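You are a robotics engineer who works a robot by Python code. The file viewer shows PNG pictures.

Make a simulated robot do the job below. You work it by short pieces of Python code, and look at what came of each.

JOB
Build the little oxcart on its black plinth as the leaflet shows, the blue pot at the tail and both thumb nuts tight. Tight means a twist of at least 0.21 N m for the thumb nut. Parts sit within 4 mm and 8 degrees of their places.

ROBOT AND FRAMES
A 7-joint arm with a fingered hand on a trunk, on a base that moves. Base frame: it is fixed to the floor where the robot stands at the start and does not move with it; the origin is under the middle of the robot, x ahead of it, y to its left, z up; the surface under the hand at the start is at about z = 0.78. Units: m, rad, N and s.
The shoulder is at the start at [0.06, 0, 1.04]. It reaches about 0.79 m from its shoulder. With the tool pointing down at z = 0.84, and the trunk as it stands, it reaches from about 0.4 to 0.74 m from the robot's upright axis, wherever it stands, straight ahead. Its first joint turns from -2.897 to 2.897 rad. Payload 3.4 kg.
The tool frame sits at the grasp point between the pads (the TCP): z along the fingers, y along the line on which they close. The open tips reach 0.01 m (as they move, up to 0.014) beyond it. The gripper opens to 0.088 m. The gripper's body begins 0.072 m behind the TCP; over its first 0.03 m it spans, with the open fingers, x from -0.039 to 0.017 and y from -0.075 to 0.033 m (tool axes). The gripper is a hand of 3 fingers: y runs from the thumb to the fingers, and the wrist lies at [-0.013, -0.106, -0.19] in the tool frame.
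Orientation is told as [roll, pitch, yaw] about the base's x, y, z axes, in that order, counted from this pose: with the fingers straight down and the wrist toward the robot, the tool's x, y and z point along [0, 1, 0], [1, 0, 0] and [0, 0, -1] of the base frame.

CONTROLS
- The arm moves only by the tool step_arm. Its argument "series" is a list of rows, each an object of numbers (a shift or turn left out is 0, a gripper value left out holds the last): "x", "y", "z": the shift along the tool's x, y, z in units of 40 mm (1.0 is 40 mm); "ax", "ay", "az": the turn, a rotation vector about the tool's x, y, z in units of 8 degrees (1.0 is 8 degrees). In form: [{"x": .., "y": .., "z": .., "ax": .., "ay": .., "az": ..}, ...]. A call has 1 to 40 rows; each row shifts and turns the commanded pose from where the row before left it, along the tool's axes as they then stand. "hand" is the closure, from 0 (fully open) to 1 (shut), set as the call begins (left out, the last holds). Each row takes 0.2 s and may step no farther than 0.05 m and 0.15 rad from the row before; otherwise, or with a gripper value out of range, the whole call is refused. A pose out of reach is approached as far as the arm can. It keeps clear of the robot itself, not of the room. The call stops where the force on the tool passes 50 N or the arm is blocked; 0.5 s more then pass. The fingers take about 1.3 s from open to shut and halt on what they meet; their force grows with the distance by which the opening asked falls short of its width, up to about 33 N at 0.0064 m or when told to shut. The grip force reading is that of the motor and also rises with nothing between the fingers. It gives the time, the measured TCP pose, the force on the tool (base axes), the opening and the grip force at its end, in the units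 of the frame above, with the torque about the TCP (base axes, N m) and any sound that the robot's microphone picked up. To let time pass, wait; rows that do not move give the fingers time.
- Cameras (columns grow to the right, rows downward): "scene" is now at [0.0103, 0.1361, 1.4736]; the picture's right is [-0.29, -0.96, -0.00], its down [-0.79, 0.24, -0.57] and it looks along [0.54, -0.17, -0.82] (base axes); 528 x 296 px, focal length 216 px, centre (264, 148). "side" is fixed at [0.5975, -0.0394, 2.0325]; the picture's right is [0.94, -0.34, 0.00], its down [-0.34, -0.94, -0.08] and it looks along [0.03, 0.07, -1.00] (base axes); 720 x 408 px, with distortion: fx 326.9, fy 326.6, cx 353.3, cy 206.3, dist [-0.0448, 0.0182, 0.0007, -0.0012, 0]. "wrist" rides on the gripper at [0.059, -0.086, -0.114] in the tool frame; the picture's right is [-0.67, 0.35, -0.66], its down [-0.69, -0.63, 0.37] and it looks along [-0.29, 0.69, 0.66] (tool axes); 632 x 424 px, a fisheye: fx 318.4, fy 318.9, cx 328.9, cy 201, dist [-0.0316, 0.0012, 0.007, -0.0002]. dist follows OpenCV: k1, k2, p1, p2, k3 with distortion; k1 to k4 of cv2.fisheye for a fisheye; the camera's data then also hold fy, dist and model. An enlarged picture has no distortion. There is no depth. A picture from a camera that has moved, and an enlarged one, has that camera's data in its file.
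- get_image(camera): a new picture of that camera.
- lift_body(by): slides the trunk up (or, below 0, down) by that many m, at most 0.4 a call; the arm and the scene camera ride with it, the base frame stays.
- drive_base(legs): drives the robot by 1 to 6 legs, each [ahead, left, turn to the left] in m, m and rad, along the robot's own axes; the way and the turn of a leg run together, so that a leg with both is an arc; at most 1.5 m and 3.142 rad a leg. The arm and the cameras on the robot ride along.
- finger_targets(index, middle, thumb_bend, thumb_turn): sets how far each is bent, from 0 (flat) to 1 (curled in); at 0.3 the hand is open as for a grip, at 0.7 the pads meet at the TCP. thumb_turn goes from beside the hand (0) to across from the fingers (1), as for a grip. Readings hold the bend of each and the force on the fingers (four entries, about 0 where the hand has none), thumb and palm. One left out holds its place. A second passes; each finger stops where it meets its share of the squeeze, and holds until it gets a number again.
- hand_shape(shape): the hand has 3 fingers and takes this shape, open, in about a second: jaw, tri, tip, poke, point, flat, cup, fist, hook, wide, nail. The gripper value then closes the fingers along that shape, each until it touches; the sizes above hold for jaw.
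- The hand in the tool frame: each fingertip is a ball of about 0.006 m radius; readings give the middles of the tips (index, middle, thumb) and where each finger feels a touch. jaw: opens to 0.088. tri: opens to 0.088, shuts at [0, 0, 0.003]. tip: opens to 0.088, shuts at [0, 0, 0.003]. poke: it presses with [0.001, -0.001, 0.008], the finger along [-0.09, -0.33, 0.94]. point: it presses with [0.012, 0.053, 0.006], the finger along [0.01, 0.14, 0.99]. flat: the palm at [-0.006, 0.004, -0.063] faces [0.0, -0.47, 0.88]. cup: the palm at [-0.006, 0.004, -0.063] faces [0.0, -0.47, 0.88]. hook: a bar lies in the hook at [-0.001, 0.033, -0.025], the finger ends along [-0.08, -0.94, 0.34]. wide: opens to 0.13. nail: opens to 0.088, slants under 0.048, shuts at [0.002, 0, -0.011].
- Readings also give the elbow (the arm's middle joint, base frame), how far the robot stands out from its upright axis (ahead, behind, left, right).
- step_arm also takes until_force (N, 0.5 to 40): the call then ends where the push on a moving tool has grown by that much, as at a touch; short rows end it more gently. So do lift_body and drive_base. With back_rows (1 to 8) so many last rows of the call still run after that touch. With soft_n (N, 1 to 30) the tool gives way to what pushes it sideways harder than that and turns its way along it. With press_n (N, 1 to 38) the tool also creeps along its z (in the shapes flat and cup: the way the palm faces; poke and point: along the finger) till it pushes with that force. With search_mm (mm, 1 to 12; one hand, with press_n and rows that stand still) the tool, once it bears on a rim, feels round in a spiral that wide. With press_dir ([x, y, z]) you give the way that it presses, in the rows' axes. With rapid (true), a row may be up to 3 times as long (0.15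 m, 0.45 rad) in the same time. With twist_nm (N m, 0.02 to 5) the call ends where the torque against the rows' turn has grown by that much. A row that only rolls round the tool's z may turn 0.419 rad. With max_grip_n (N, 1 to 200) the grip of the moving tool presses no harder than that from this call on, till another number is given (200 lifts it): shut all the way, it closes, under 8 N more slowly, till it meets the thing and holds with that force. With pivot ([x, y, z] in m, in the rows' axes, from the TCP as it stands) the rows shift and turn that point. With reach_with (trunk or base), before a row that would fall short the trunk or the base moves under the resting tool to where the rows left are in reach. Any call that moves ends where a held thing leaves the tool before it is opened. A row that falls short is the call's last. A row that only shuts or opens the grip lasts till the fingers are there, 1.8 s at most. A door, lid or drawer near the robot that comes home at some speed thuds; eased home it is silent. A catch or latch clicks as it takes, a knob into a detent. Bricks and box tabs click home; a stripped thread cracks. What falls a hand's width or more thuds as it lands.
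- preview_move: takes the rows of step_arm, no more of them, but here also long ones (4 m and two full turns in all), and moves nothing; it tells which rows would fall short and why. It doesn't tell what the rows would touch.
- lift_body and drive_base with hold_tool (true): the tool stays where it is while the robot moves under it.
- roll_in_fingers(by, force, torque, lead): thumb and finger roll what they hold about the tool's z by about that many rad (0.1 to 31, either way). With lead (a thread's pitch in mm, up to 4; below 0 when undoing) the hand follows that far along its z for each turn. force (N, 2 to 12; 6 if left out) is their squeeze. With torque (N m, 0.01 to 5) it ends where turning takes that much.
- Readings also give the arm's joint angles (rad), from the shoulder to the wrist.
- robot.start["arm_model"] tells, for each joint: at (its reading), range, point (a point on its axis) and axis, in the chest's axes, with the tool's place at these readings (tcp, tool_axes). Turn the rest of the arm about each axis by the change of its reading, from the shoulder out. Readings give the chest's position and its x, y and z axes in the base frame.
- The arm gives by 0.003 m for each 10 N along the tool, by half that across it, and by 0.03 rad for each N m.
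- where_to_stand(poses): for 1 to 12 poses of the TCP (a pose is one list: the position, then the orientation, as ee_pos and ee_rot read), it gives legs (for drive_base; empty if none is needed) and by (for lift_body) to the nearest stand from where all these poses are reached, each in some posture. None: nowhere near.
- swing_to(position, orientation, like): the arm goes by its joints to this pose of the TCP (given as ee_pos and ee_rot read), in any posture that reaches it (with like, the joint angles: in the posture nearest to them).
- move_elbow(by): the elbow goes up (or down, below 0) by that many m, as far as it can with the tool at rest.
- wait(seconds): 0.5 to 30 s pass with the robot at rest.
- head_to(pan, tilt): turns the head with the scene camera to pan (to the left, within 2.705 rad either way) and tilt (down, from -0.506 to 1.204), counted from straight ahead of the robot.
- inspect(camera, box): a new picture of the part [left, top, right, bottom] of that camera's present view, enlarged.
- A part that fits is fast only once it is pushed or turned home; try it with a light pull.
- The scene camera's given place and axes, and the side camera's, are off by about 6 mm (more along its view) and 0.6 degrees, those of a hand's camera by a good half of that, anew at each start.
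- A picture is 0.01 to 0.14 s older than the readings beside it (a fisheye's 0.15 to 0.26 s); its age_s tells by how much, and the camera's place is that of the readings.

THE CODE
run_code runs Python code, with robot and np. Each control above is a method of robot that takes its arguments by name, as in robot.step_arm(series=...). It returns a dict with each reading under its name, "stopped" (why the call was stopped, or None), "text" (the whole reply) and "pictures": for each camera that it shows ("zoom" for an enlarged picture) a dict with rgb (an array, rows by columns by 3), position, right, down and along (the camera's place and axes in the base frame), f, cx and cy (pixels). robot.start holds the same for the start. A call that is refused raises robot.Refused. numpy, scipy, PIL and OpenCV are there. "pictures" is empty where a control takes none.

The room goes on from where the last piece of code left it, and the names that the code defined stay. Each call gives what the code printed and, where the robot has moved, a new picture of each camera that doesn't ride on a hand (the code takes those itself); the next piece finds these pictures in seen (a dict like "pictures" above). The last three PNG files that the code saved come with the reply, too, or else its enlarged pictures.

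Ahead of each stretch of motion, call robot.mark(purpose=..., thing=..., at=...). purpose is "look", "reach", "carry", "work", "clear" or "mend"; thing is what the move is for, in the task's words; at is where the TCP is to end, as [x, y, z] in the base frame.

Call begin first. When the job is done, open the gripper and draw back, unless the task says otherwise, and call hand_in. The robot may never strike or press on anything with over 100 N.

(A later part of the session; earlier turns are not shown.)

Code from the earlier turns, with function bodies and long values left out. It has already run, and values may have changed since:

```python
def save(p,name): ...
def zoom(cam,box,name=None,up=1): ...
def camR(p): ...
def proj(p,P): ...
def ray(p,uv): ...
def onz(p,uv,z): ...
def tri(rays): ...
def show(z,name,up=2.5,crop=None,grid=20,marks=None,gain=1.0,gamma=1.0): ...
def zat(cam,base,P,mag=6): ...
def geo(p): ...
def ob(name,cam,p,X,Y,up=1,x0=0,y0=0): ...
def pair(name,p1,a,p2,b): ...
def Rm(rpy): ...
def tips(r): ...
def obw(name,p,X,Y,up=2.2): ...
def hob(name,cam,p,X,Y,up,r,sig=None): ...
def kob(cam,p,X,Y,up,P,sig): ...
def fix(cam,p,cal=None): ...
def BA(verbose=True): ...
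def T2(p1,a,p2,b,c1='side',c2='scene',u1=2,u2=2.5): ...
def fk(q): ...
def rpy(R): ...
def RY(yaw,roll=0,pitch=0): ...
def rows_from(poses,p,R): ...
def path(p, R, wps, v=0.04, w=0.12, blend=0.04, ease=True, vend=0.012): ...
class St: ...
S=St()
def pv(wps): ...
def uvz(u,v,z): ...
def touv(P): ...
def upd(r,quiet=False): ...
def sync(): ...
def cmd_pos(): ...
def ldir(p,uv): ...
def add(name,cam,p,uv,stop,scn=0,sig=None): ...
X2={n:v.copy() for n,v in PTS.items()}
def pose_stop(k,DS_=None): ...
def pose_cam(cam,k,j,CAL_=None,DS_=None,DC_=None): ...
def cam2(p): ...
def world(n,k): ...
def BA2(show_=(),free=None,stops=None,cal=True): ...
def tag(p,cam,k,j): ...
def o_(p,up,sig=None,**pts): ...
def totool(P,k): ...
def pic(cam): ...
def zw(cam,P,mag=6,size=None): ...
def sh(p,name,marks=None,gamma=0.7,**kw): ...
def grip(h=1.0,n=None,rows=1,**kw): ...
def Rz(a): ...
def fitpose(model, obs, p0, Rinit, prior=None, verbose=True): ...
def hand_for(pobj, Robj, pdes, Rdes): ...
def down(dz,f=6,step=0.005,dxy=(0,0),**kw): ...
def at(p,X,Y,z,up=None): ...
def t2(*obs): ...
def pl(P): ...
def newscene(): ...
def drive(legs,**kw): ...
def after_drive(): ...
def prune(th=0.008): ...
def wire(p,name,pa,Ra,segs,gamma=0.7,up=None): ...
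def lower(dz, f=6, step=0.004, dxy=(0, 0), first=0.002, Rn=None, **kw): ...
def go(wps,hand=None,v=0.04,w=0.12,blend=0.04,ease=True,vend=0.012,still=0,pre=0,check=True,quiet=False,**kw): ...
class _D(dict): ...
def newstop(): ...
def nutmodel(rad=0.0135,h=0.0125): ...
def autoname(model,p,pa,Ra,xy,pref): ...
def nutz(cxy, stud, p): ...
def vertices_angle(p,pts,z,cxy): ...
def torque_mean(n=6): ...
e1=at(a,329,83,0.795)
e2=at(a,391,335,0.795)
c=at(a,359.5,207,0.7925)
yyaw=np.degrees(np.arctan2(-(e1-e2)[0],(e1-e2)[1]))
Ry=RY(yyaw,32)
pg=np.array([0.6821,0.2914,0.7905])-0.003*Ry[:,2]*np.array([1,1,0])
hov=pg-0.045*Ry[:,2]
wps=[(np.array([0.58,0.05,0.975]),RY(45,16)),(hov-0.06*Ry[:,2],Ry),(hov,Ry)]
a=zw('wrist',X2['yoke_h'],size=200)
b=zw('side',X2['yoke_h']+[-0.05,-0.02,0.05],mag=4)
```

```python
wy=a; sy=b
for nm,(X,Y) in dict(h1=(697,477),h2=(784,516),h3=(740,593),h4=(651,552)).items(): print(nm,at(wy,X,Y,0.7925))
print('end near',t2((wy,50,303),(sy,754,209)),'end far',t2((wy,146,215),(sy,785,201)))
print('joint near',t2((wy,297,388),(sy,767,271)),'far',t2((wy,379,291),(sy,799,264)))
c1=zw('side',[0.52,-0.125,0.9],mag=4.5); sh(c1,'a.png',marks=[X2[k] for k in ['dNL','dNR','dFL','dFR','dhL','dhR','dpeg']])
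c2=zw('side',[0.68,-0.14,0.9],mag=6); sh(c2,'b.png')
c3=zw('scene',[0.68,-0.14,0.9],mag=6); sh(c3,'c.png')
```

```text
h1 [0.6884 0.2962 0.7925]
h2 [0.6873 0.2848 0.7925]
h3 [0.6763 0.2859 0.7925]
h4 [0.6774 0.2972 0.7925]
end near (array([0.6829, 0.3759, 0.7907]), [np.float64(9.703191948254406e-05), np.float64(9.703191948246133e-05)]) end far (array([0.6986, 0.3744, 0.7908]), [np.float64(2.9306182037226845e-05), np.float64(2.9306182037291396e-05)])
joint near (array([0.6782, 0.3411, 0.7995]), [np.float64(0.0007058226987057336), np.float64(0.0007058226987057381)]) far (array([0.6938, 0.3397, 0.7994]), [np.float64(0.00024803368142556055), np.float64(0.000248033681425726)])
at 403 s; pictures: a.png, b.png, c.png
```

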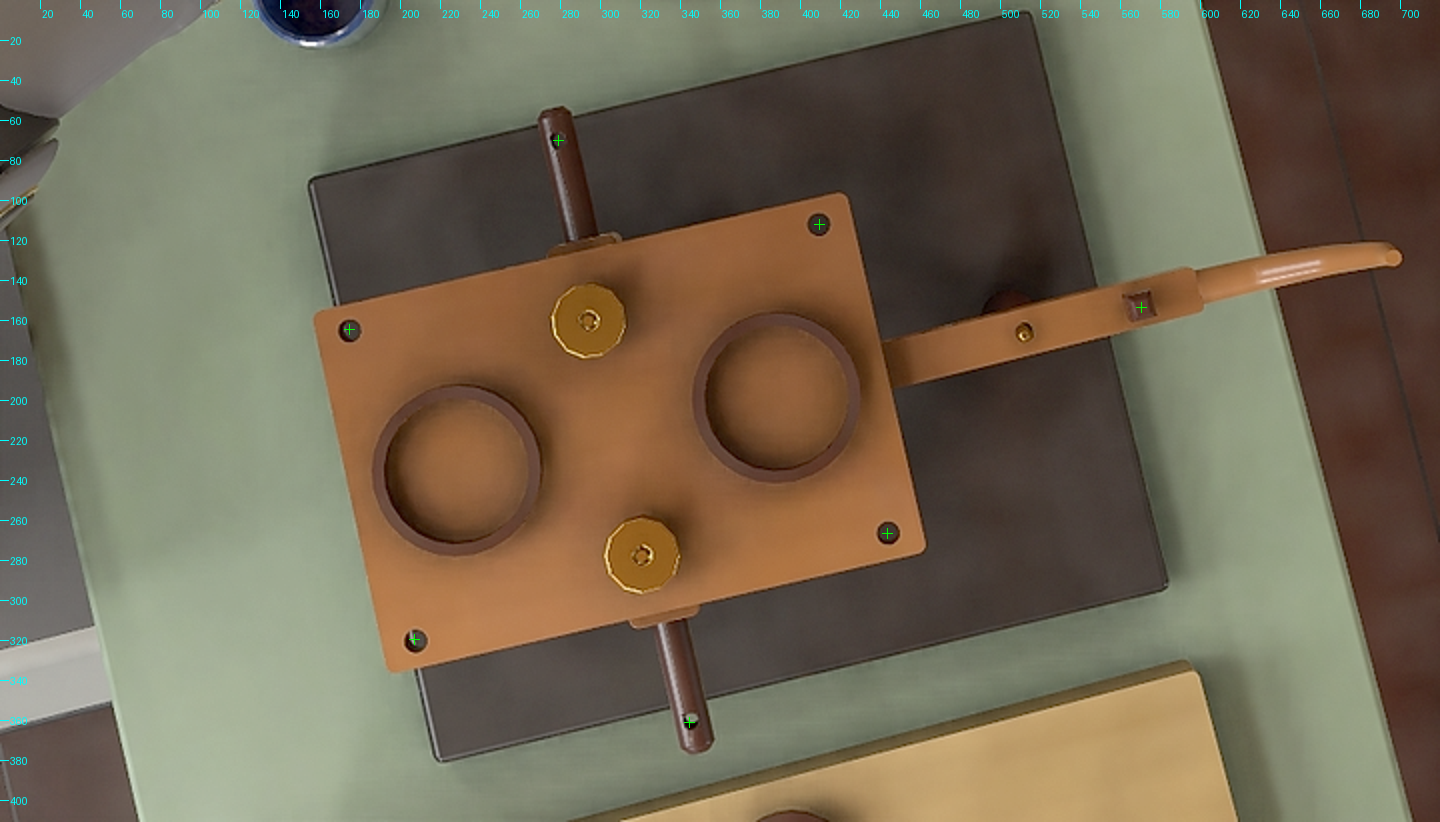

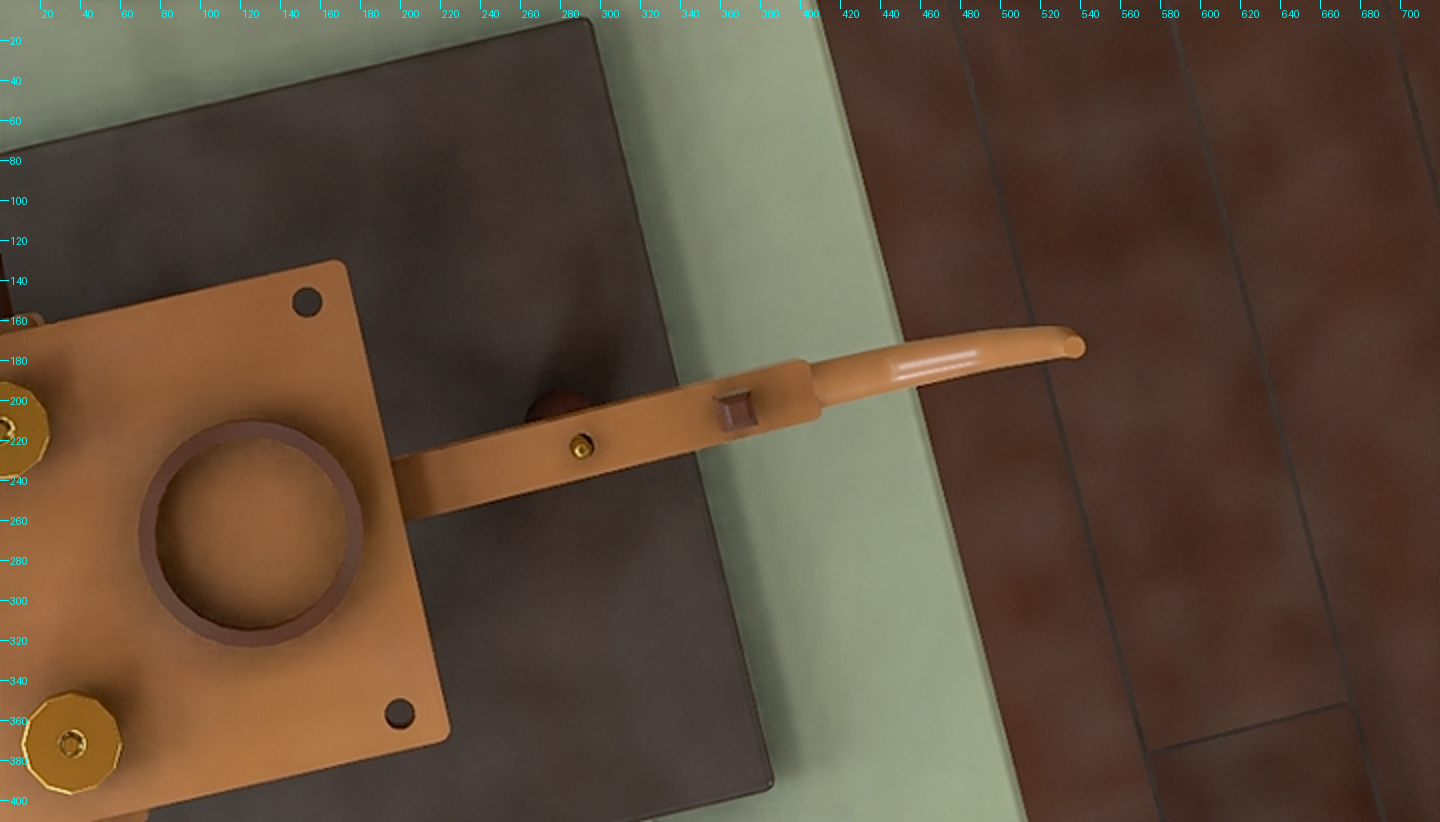

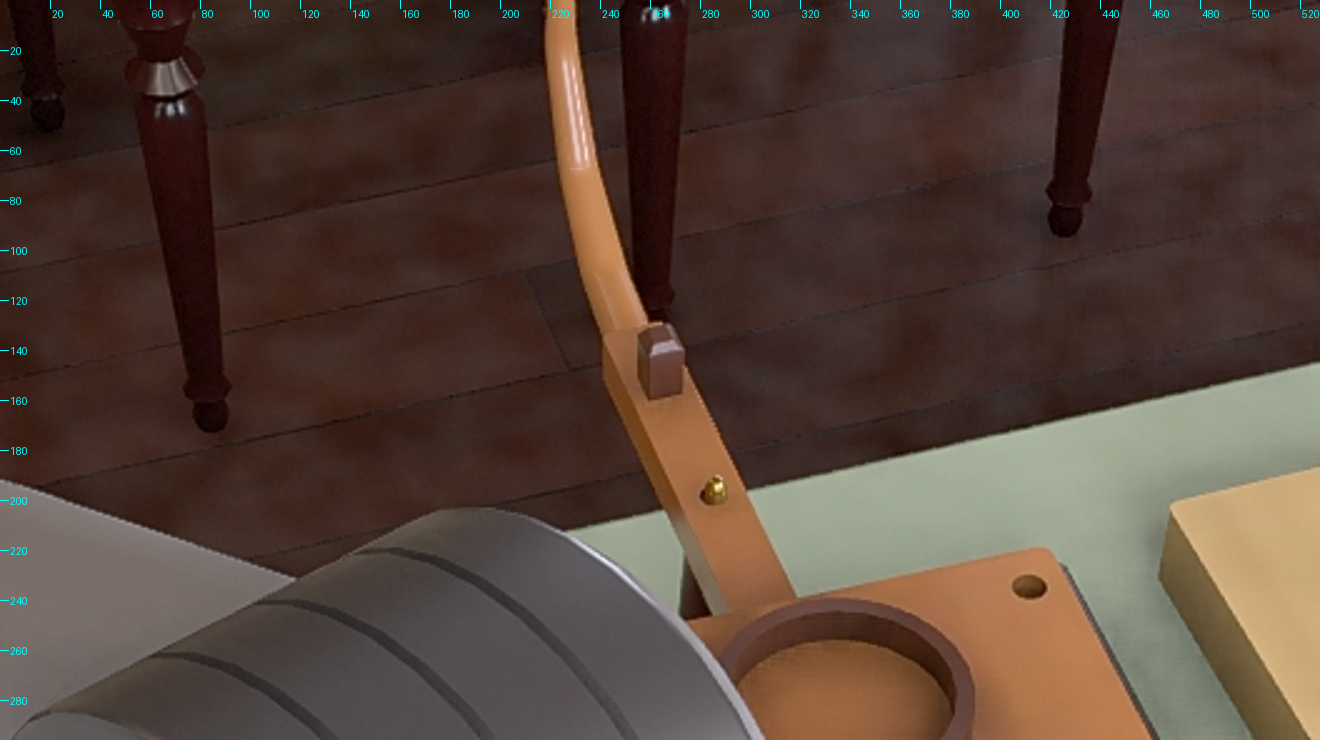

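```python
print('peg top',t2((c2,737,411),(c3,661,334)), 'post pin',t2((c2,582,449),(c3,716,479)))
pg=np.array([0.6823,0.2911,0.7917])-0.003*Ry[:,2]*np.array([1,1,0])
go([(pg+[0,-0.003,0.008],Ry)],v=0.02,hand=0.56)
lower(0.008,f=3,step=0.004,dxy=(0,0.003))
newstop()
a=zw('wrist',X2['yoke_h'],size=160); sh(a,'a.png',marks=[X2['yoke_h']])
b=zw('side',X2['yoke_h']+[-0.05,-0.02,0.05],mag=5); sh(b,'b.png',marks=[X2['yoke_h']])
print(S.p)
```

```text
peg top (array([ 0.6846, -0.1421,  0.9077]), [np.float64(0.00027488167043868497), np.float64(0.00027488167043858436)]) post pin (array([ 0.6397, -0.1382,  0.8958]), [np.float64(0.00017444594333649002), np.float64(0.00017444594333656003)])
t 404.8 stop None pos [0.6826, 0.2864, 0.8003] rot [31.8 -0.2 -5.8] F [0.9, 0.5, -0.1] T [-0.03, 0.0, 0.02] gap 0.0381 grip 0.1
  q [-0.422, 1.091, 0.115, 1.182, 0.464, 0.061, 0.175] ff [0.1, 0.0, 0.1, 0.0, 0.1, 0.0] tips [[-0.0007, 0.0249, 0.0026], [-0.0079, -0.0037, -0.0404], [0.0003, -0.0257, 0.0017]] chest [0.0405, -0.0033, 1.0392]
  > joints allow a turn about the tool's z of: [0.873, -1.222]
t 406.0 stop None pos [0.6825, 0.2882, 0.7933] rot [31.8 -0.2 -5.8] F [1.0, 0.1, -0.1] T [0.0, 0.02, -0.03] gap 0.0381 grip 0.0
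  q [-0.424, 1.115, 0.12, 1.168, 0.463, 0.051, 0.173] ff [0.0, 0.0, 0.0, 0.0, 0.0, 0.1] tips [[-0.0007, 0.0249, 0.0026], [-0.0079, -0.0037, -0.0404], [0.0003, -0.0257, 0.0017]] chest [0.0405, -0.0033, 1.0392]
  > joints allow a turn about the tool's z of: [0.873, -1.222]
[0.6821 0.2895 0.7917]
at 406 s; pictures: scene, side, a.png, b.png
```

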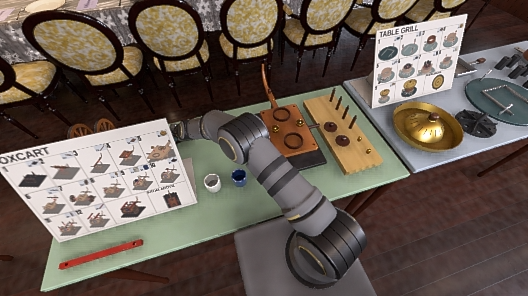

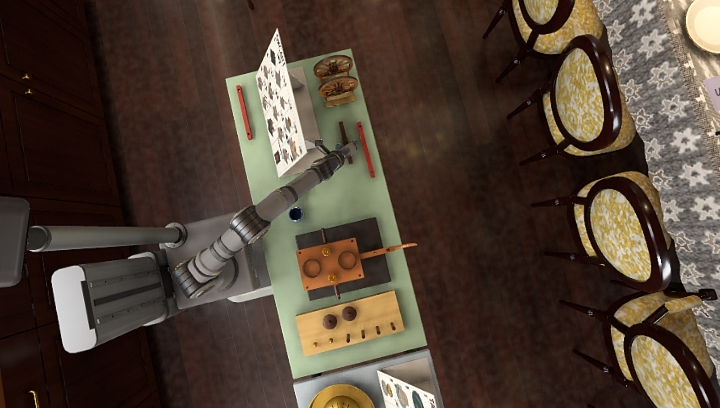

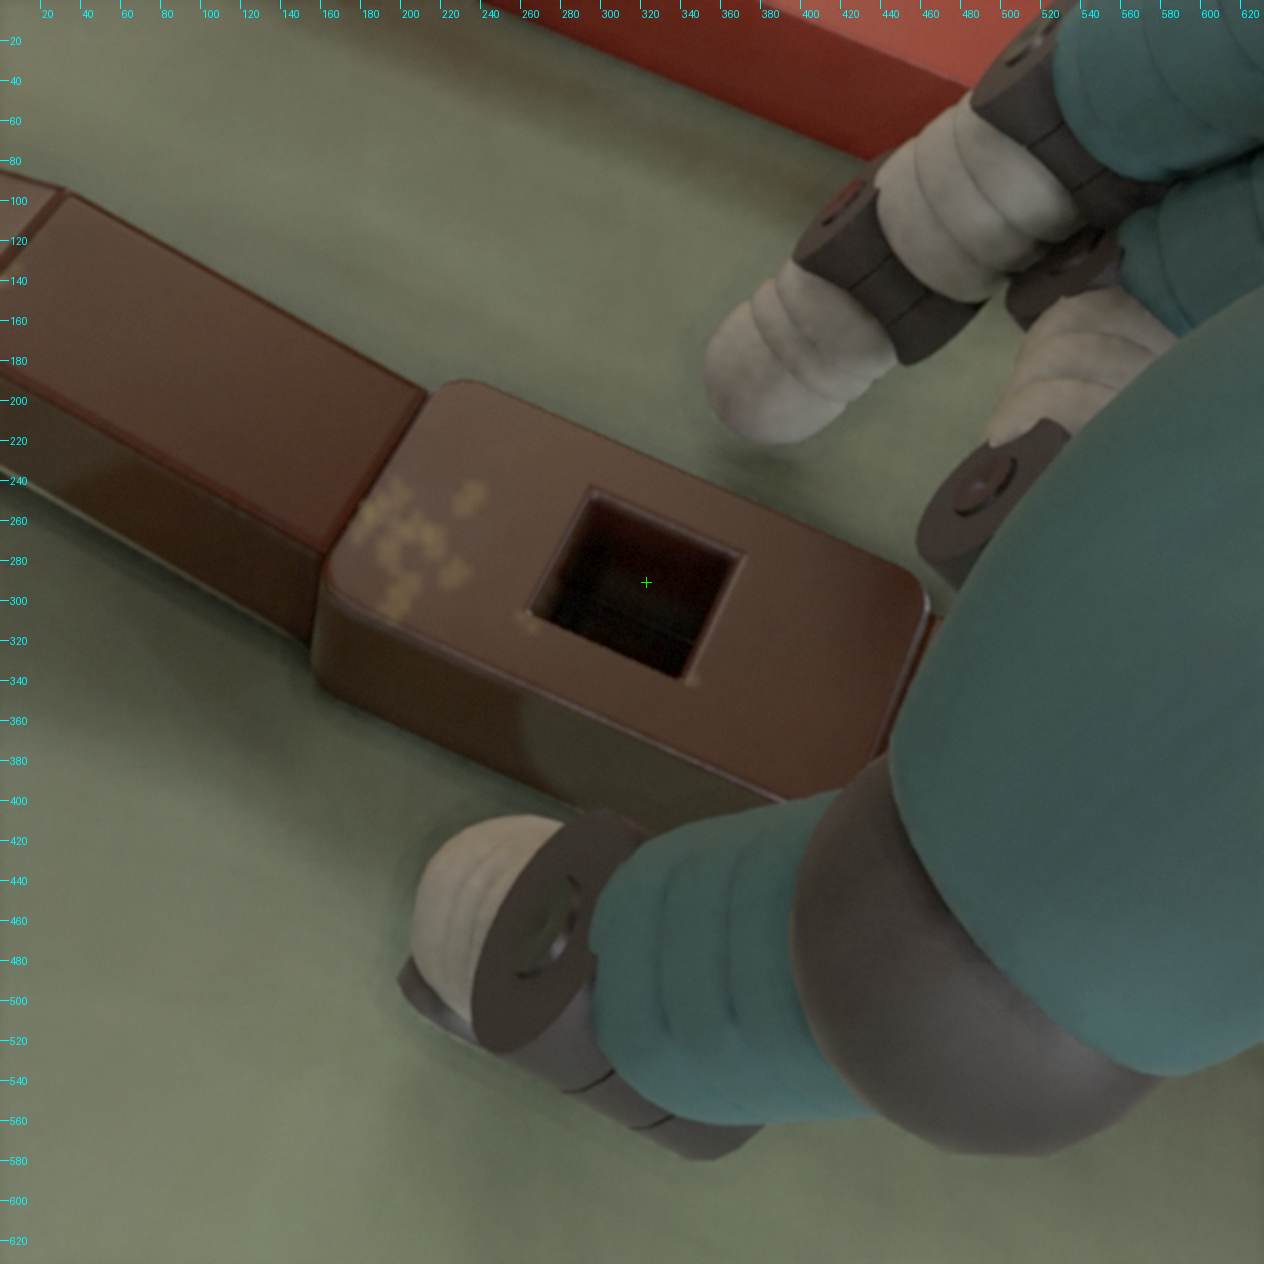

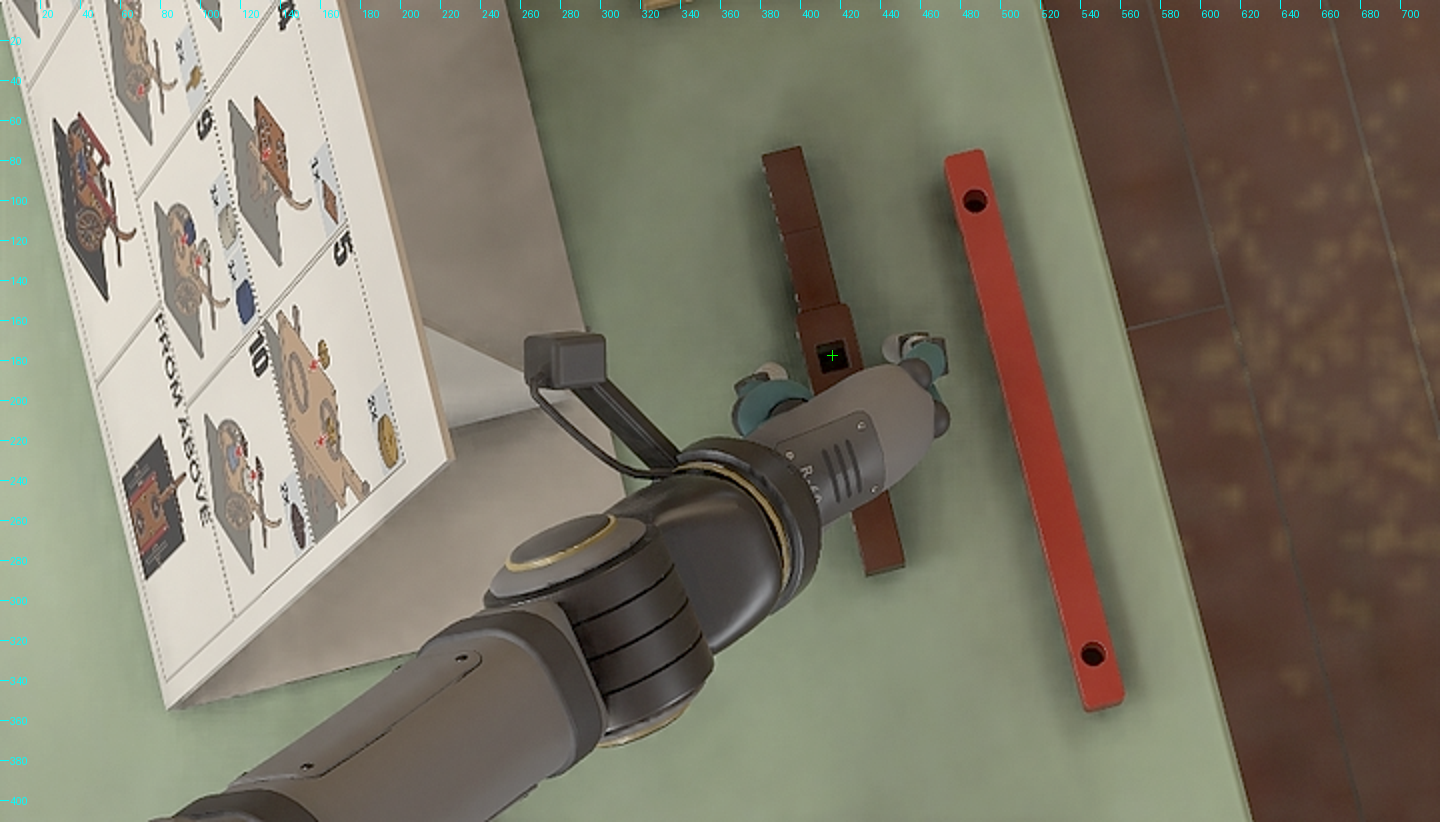

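```python
go([(S.p+[0,0.0003,-0.0012],None)],hand=1.0,max_grip_n=18,still=3)
newstop()
a=zw('wrist',X2['yoke_h'],size=160); sh(a,'a.png',marks=[X2['yoke_h']])
```

```text
t 407.3 stop None pos [0.6829, 0.2897, 0.7909] rot [31.8 -0.2 -5.8] F [-0.6, -0.2, 0.1] T [0.0, 0.01, 0.0] gap 0.0193 grip 17.3
  q [-0.428, 1.121, 0.119, 1.162, 0.463, 0.051, 0.173] ff [9.2, 0.1, 0.0, 0.1, 9.3, 0.1] tips [[0.0002, 0.013, 0.0027], [-0.0076, -0.0035, -0.0408], [-0.0001, -0.0182, 0.0015]] chest [0.0405, -0.0033, 1.0392]
  > mean force: [-0.08, -0.14, -0.09]
  > touch: [[-0.0001, 0.0096, 0.0029], -, [-0.0002, -0.0132, 0.0018]]
  > joints allow a turn about the tool's z of: [0.873, -1.222]
at 407 s; pictures: scene, side, a.png
```

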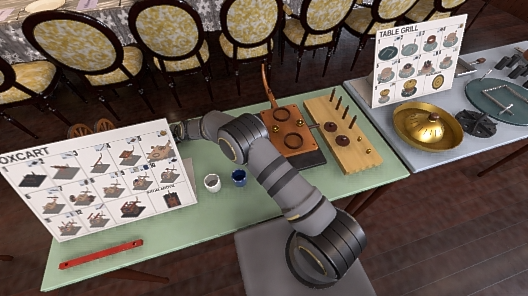

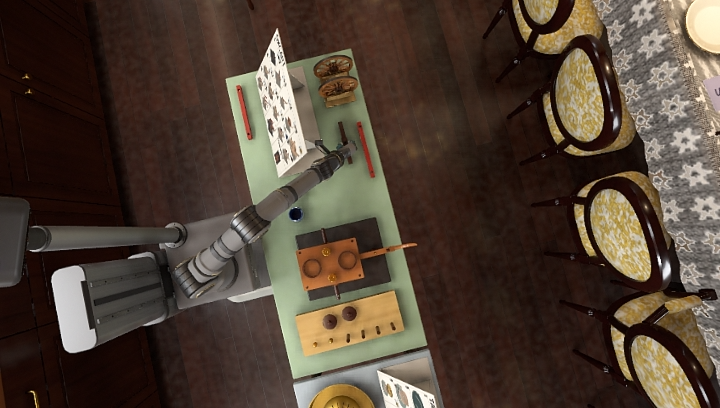

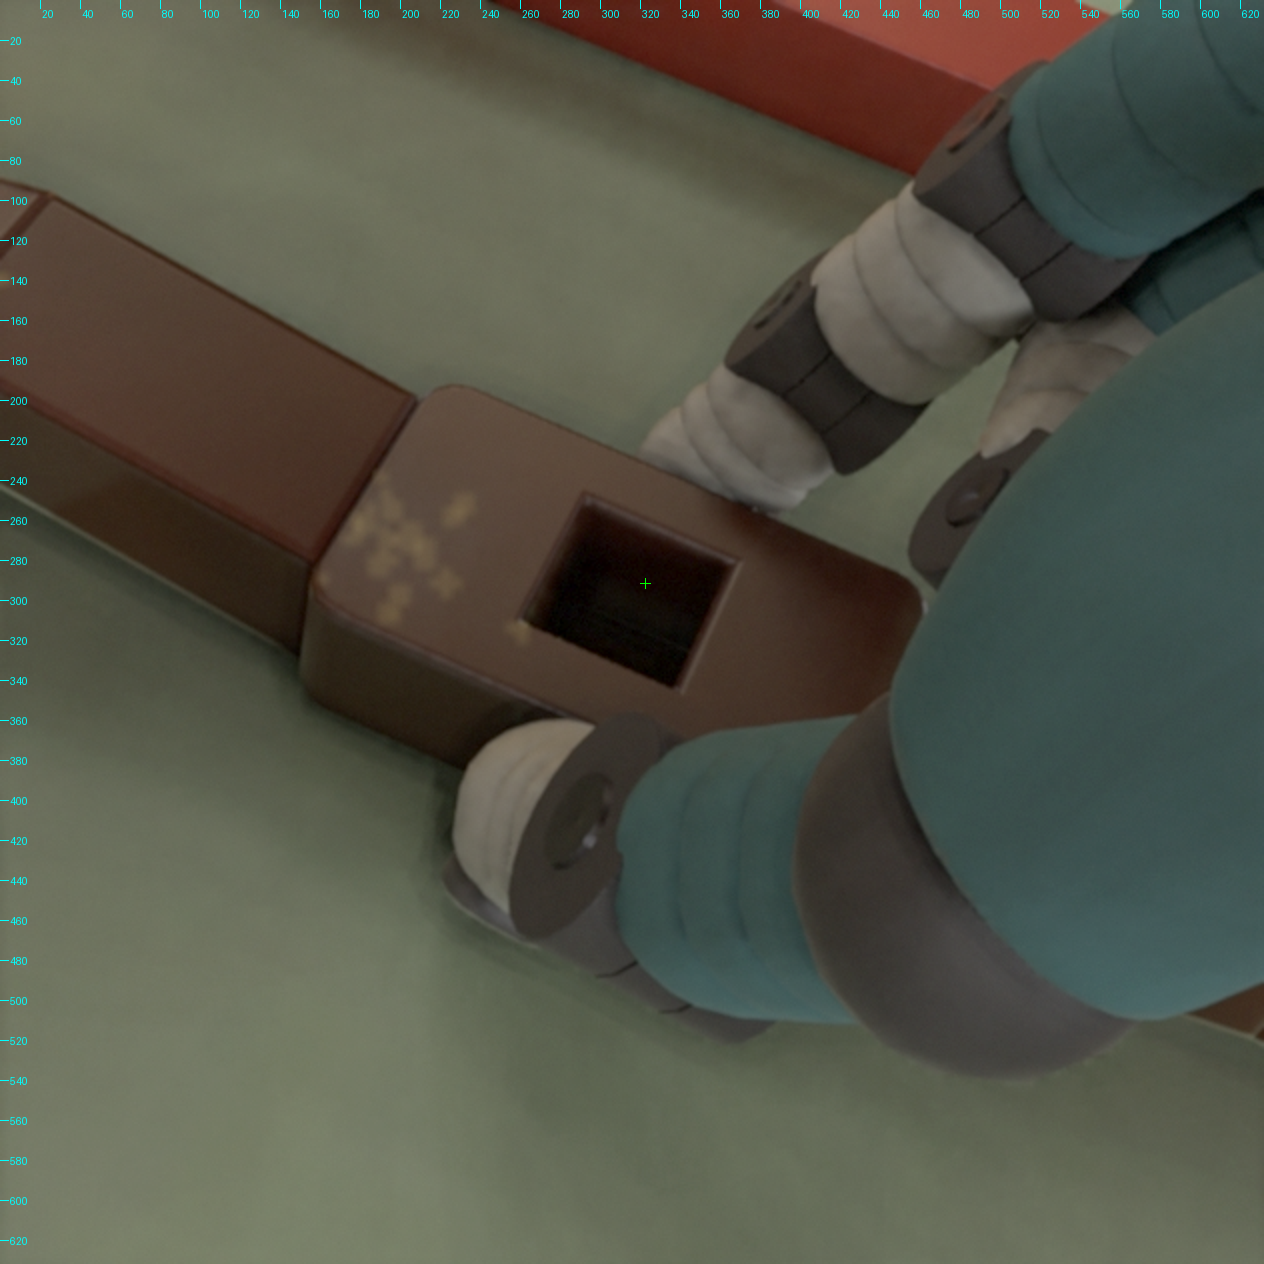

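```python
off=S.p-np.array([0.6818,0.2912,0.7925]); print(off)
Rp=Rz(-0.45)@Ry
peg=np.array([0.6847,-0.1423,0.9075])
hov=peg+[0,0,0.0125+0.009]+off
robot.mark(purpose='carry',thing='yoke',at=[float(x) for x in hov-[0,0,0.027]])
wps=[(S.p+[0,-0.004,0.02],Ry),(S.p+[-0.006,-0.07,0.105],Ry),(np.array([0.68,0.0,0.945]),Rp),(hov+[0,0.015,0.012],Rp),(hov,Rp)]
go(wps)
newstop()
a=zw('wrist',peg+[0,0,0.01],size=200); sh(a,'a.png',marks=[peg])
b=zw('side',peg,mag=6); sh(b,'b.png',marks=[peg])
c=zw('scene',peg,mag=6); sh(c,'c.png',marks=[peg])
```

```text
[ 0.0003 -0.0014 -0.002 ]
t 411.4 stop None pos [0.6858, -0.1433, 0.9283] rot [31.9  0.  -6.3] F [-0.7, -0.4, -0.3] T [0.0, 0.03, -0.01] gap 0.0163 grip 18.1
  q [0.637, 0.958, 0.508, 1.075, 0.408, 0.74, -0.469] ff [15.9, 0.0, 0.0, 0.1, 15.9, 0.1] tips [[0.0022, 0.0123, 0.0039], [-0.0068, -0.0019, -0.0493], [0.0043, -0.0165, 0.0019]] chest [0.0384, -0.0043, 1.0379]
  > touch: [[0.0018, 0.01, 0.003], -, [0.0043, -0.0126, 0.0017]]
  > joints allow a turn about the tool's z of: [1.222, -0.698]
at 411 s; pictures: scene, side, a.png, b.png, c.png
```

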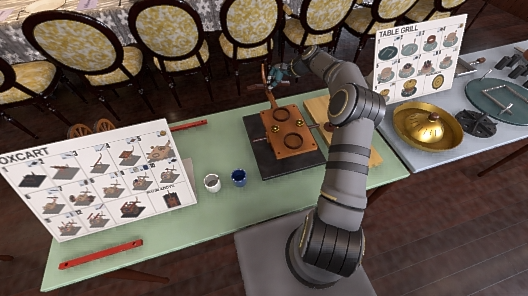

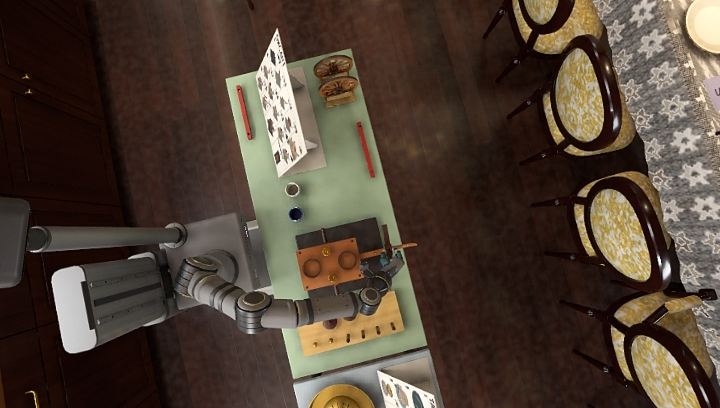

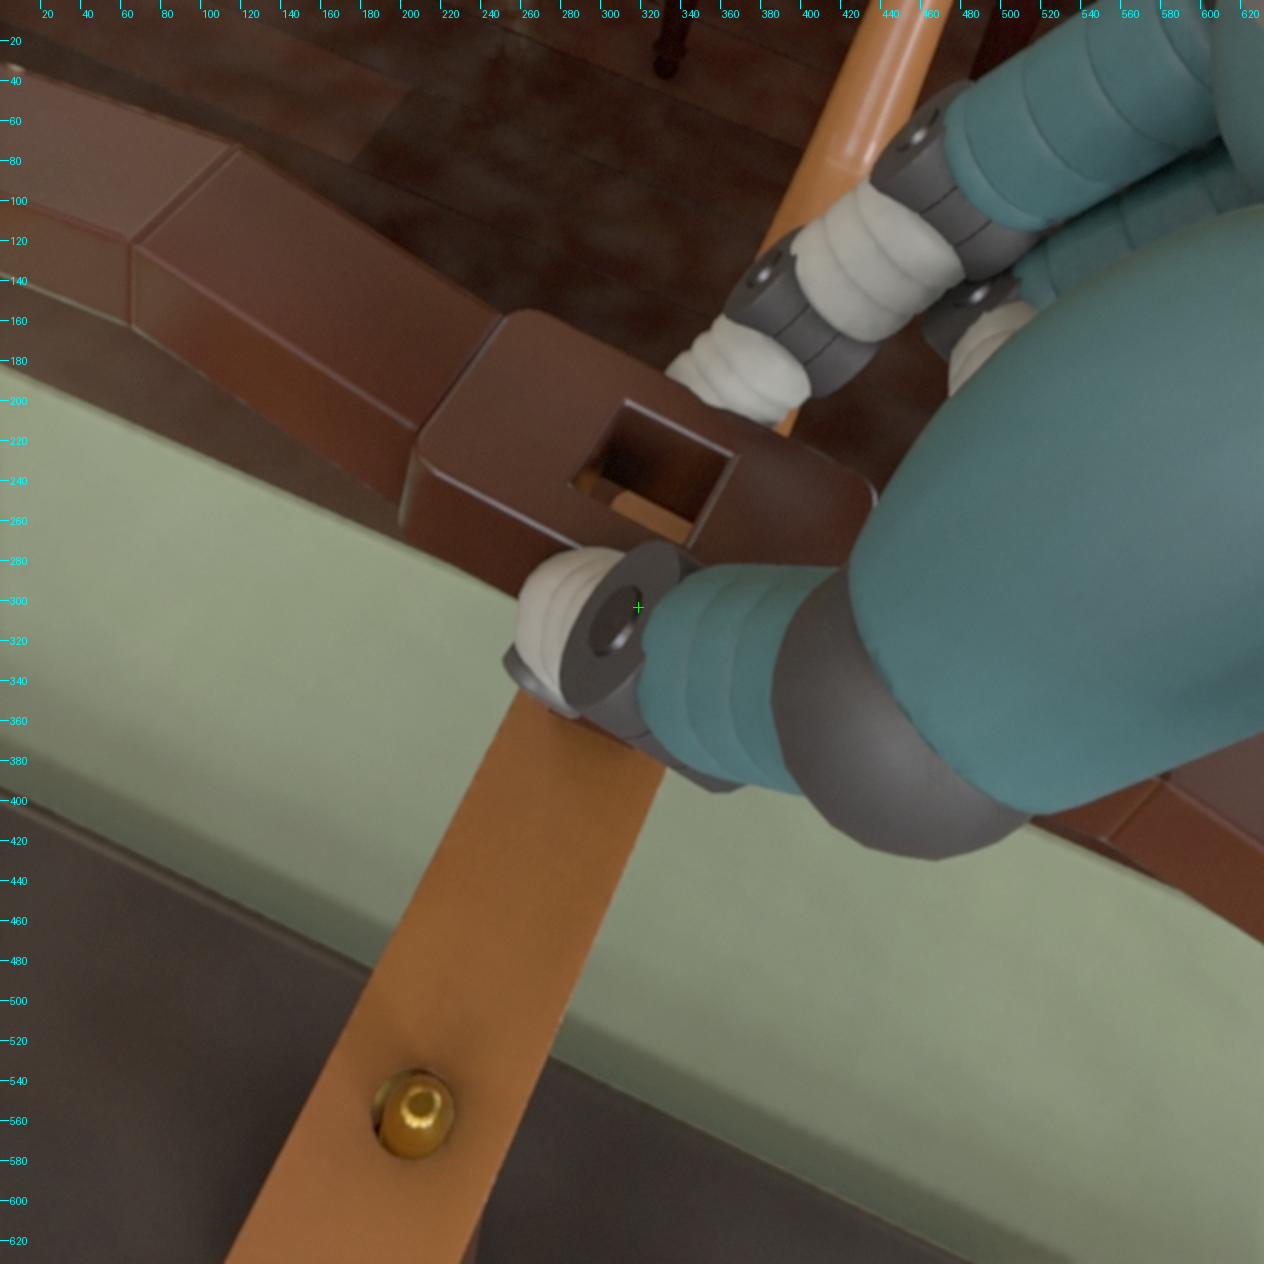

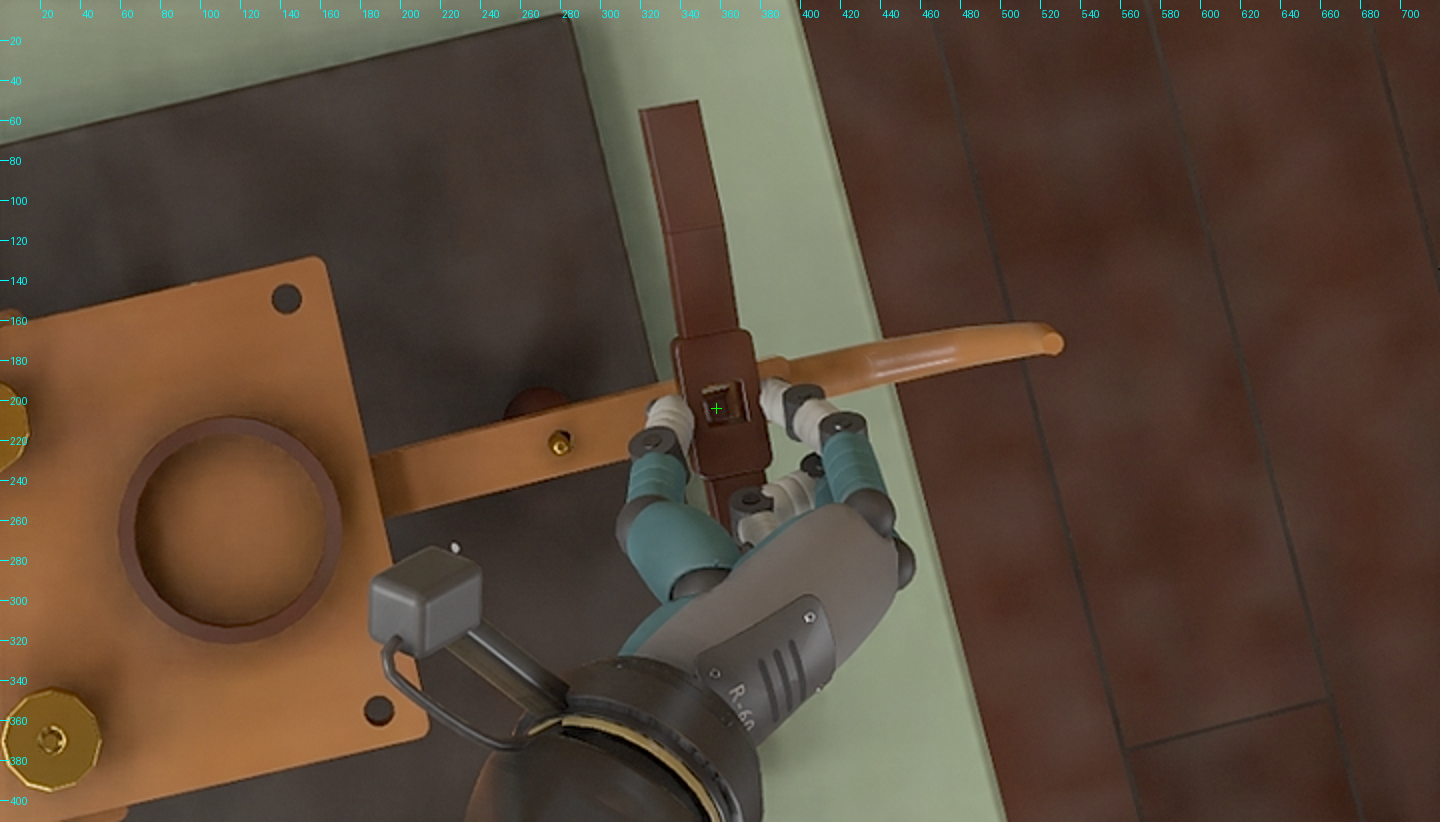

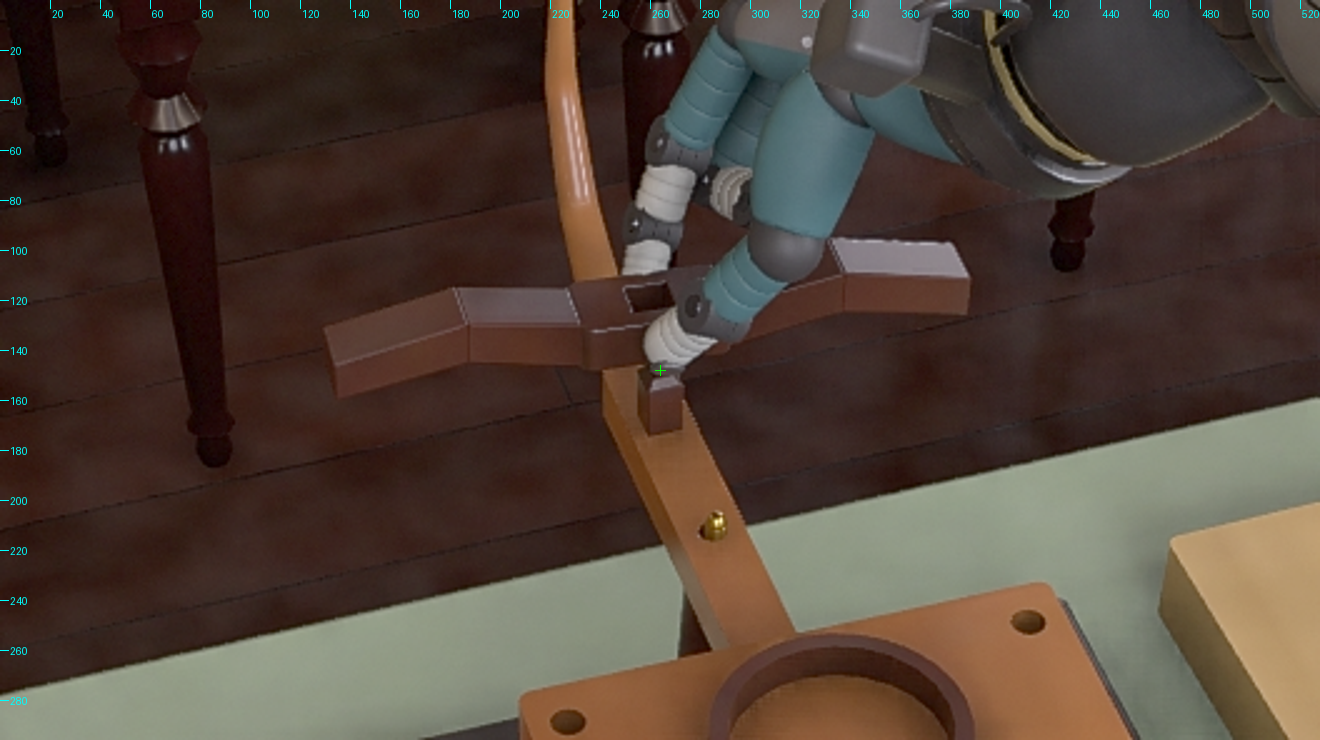

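```python
YM=dict(hFL=(0.0056,0.0056,0),hFR=(0.0056,-0.0056,0),hNR=(-0.0056,-0.0056,0),hNL=(-0.0056,0.0056,0),
 jLN=(-0.008,0.0495,0.007),jLF=(0.008,0.0495,0.007),jRN=(-0.008,-0.0495,0.007),jRF=(0.008,-0.0495,0.007),
 eLN=(-0.008,0.085,-0.0018),eLF=(0.008,0.085,-0.0018),eRN=(-0.008,-0.085,-0.0018),eRF=(0.008,-0.085,-0.0018))
YM={k:np.array(v) for k,v in YM.items()}
obs=[(a,'hFL',626,400),(a,'hFR',737,456),(a,'hNR',690,546),(a,'hNL',568,484),(a,'jLN',133,244),(a,'jLF',240,149),(a,'jRN',1160,780),
(b,'eLN',639,109),(b,'eLF',698,100),(b,'jLN',665,234),(b,'jLF',724,225),
(c,'eLN',334,365),(c,'eLF',324,327),(c,'jLN',467,324),(c,'jLF',454,289),(c,'jRN',845,273),(c,'jRF',830,238),(c,'eRN',969,277),(c,'eRF',951,241)]
res=fitpose(YM,obs,peg+[0,0,0.022],Rz(-6.4))
print(res)
print('post pin',t2((a,423,1104),(b,561,446),(c,716,514)))
print('post pin by wrist only',at(a,423,1104,0.8958))
```

```text
pose [ 0.6851 -0.1397  0.9305] rpy [ 1.52 -1.2  -9.49] res mm [0.05, 0.5, 0.83, 0.45, 0.56, 1.66, 0.33, 0.45, 0.72, 0.67, 0.79, 2.45, 1.64, 1.48, 1.25, 0.06, 1.24, 1.27, 0.74] sd [0.16 0.49 0.12] [0.13 0.05 0.15]
(array([ 0.6851, -0.1397,  0.9305]), array([[ 0.9861,  0.1643, -0.0251],
       [-0.1649,  0.9861, -0.0227],
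       [ 0.021 ,  0.0265,  0.9994]]))
post pin (array([ 0.6392, -0.1383,  0.8962]), [np.float64(0.00047630911204185725), np.float64(0.00036513861921779963), np.float64(0.00016107876888613149)])
post pin by wrist only [ 0.6389 -0.1383  0.8958]
at 411 s; pictures: none, as the robot has not moved
```

```python
from collections import defaultdict
D_=defaultdict(list)
for p_,n_,X_,Y_ in obs: D_[n_].append((p_,X_,Y_))
po,Ro=res
for n_,l in D_.items():
    if len(l)>1:
        P,e=t2(*l); print(n_,P,np.round(np.array(e)*1e3,2), 'local',np.round(Ro.T@(P-po)*1e3,1))
sh(b,'b.png',marks=[po+Ro@v for v in YM.values()])
sh(c,'c.png',marks=[po+Ro@v for v in YM.values()])
sh(a,'a.png',marks=[po+Ro@v for v in YM.values()])
```

```text
jLN [ 0.6854 -0.0891  0.939 ] [0.84 0.02 0.84] local [-7.9 50.2  7.3]
jLF [ 0.7017 -0.0919  0.937 ] [0.99 0.52 0.84] local [ 8.6 50.   5. ]
jRN [ 0.6685 -0.1873  0.9364] [0.13 0.13] local [ -8.4 -49.5   7.4]
eLN [ 0.6909 -0.0541  0.9343] [0.02 0.02] local [-8.3 85.5  1.7]
eLF [ 0.7075 -0.0573  0.9328] [0.06 0.06] local [ 8.6 85.  -0.2]
at 411 s; pictures: b.png, c.png, a.png
```

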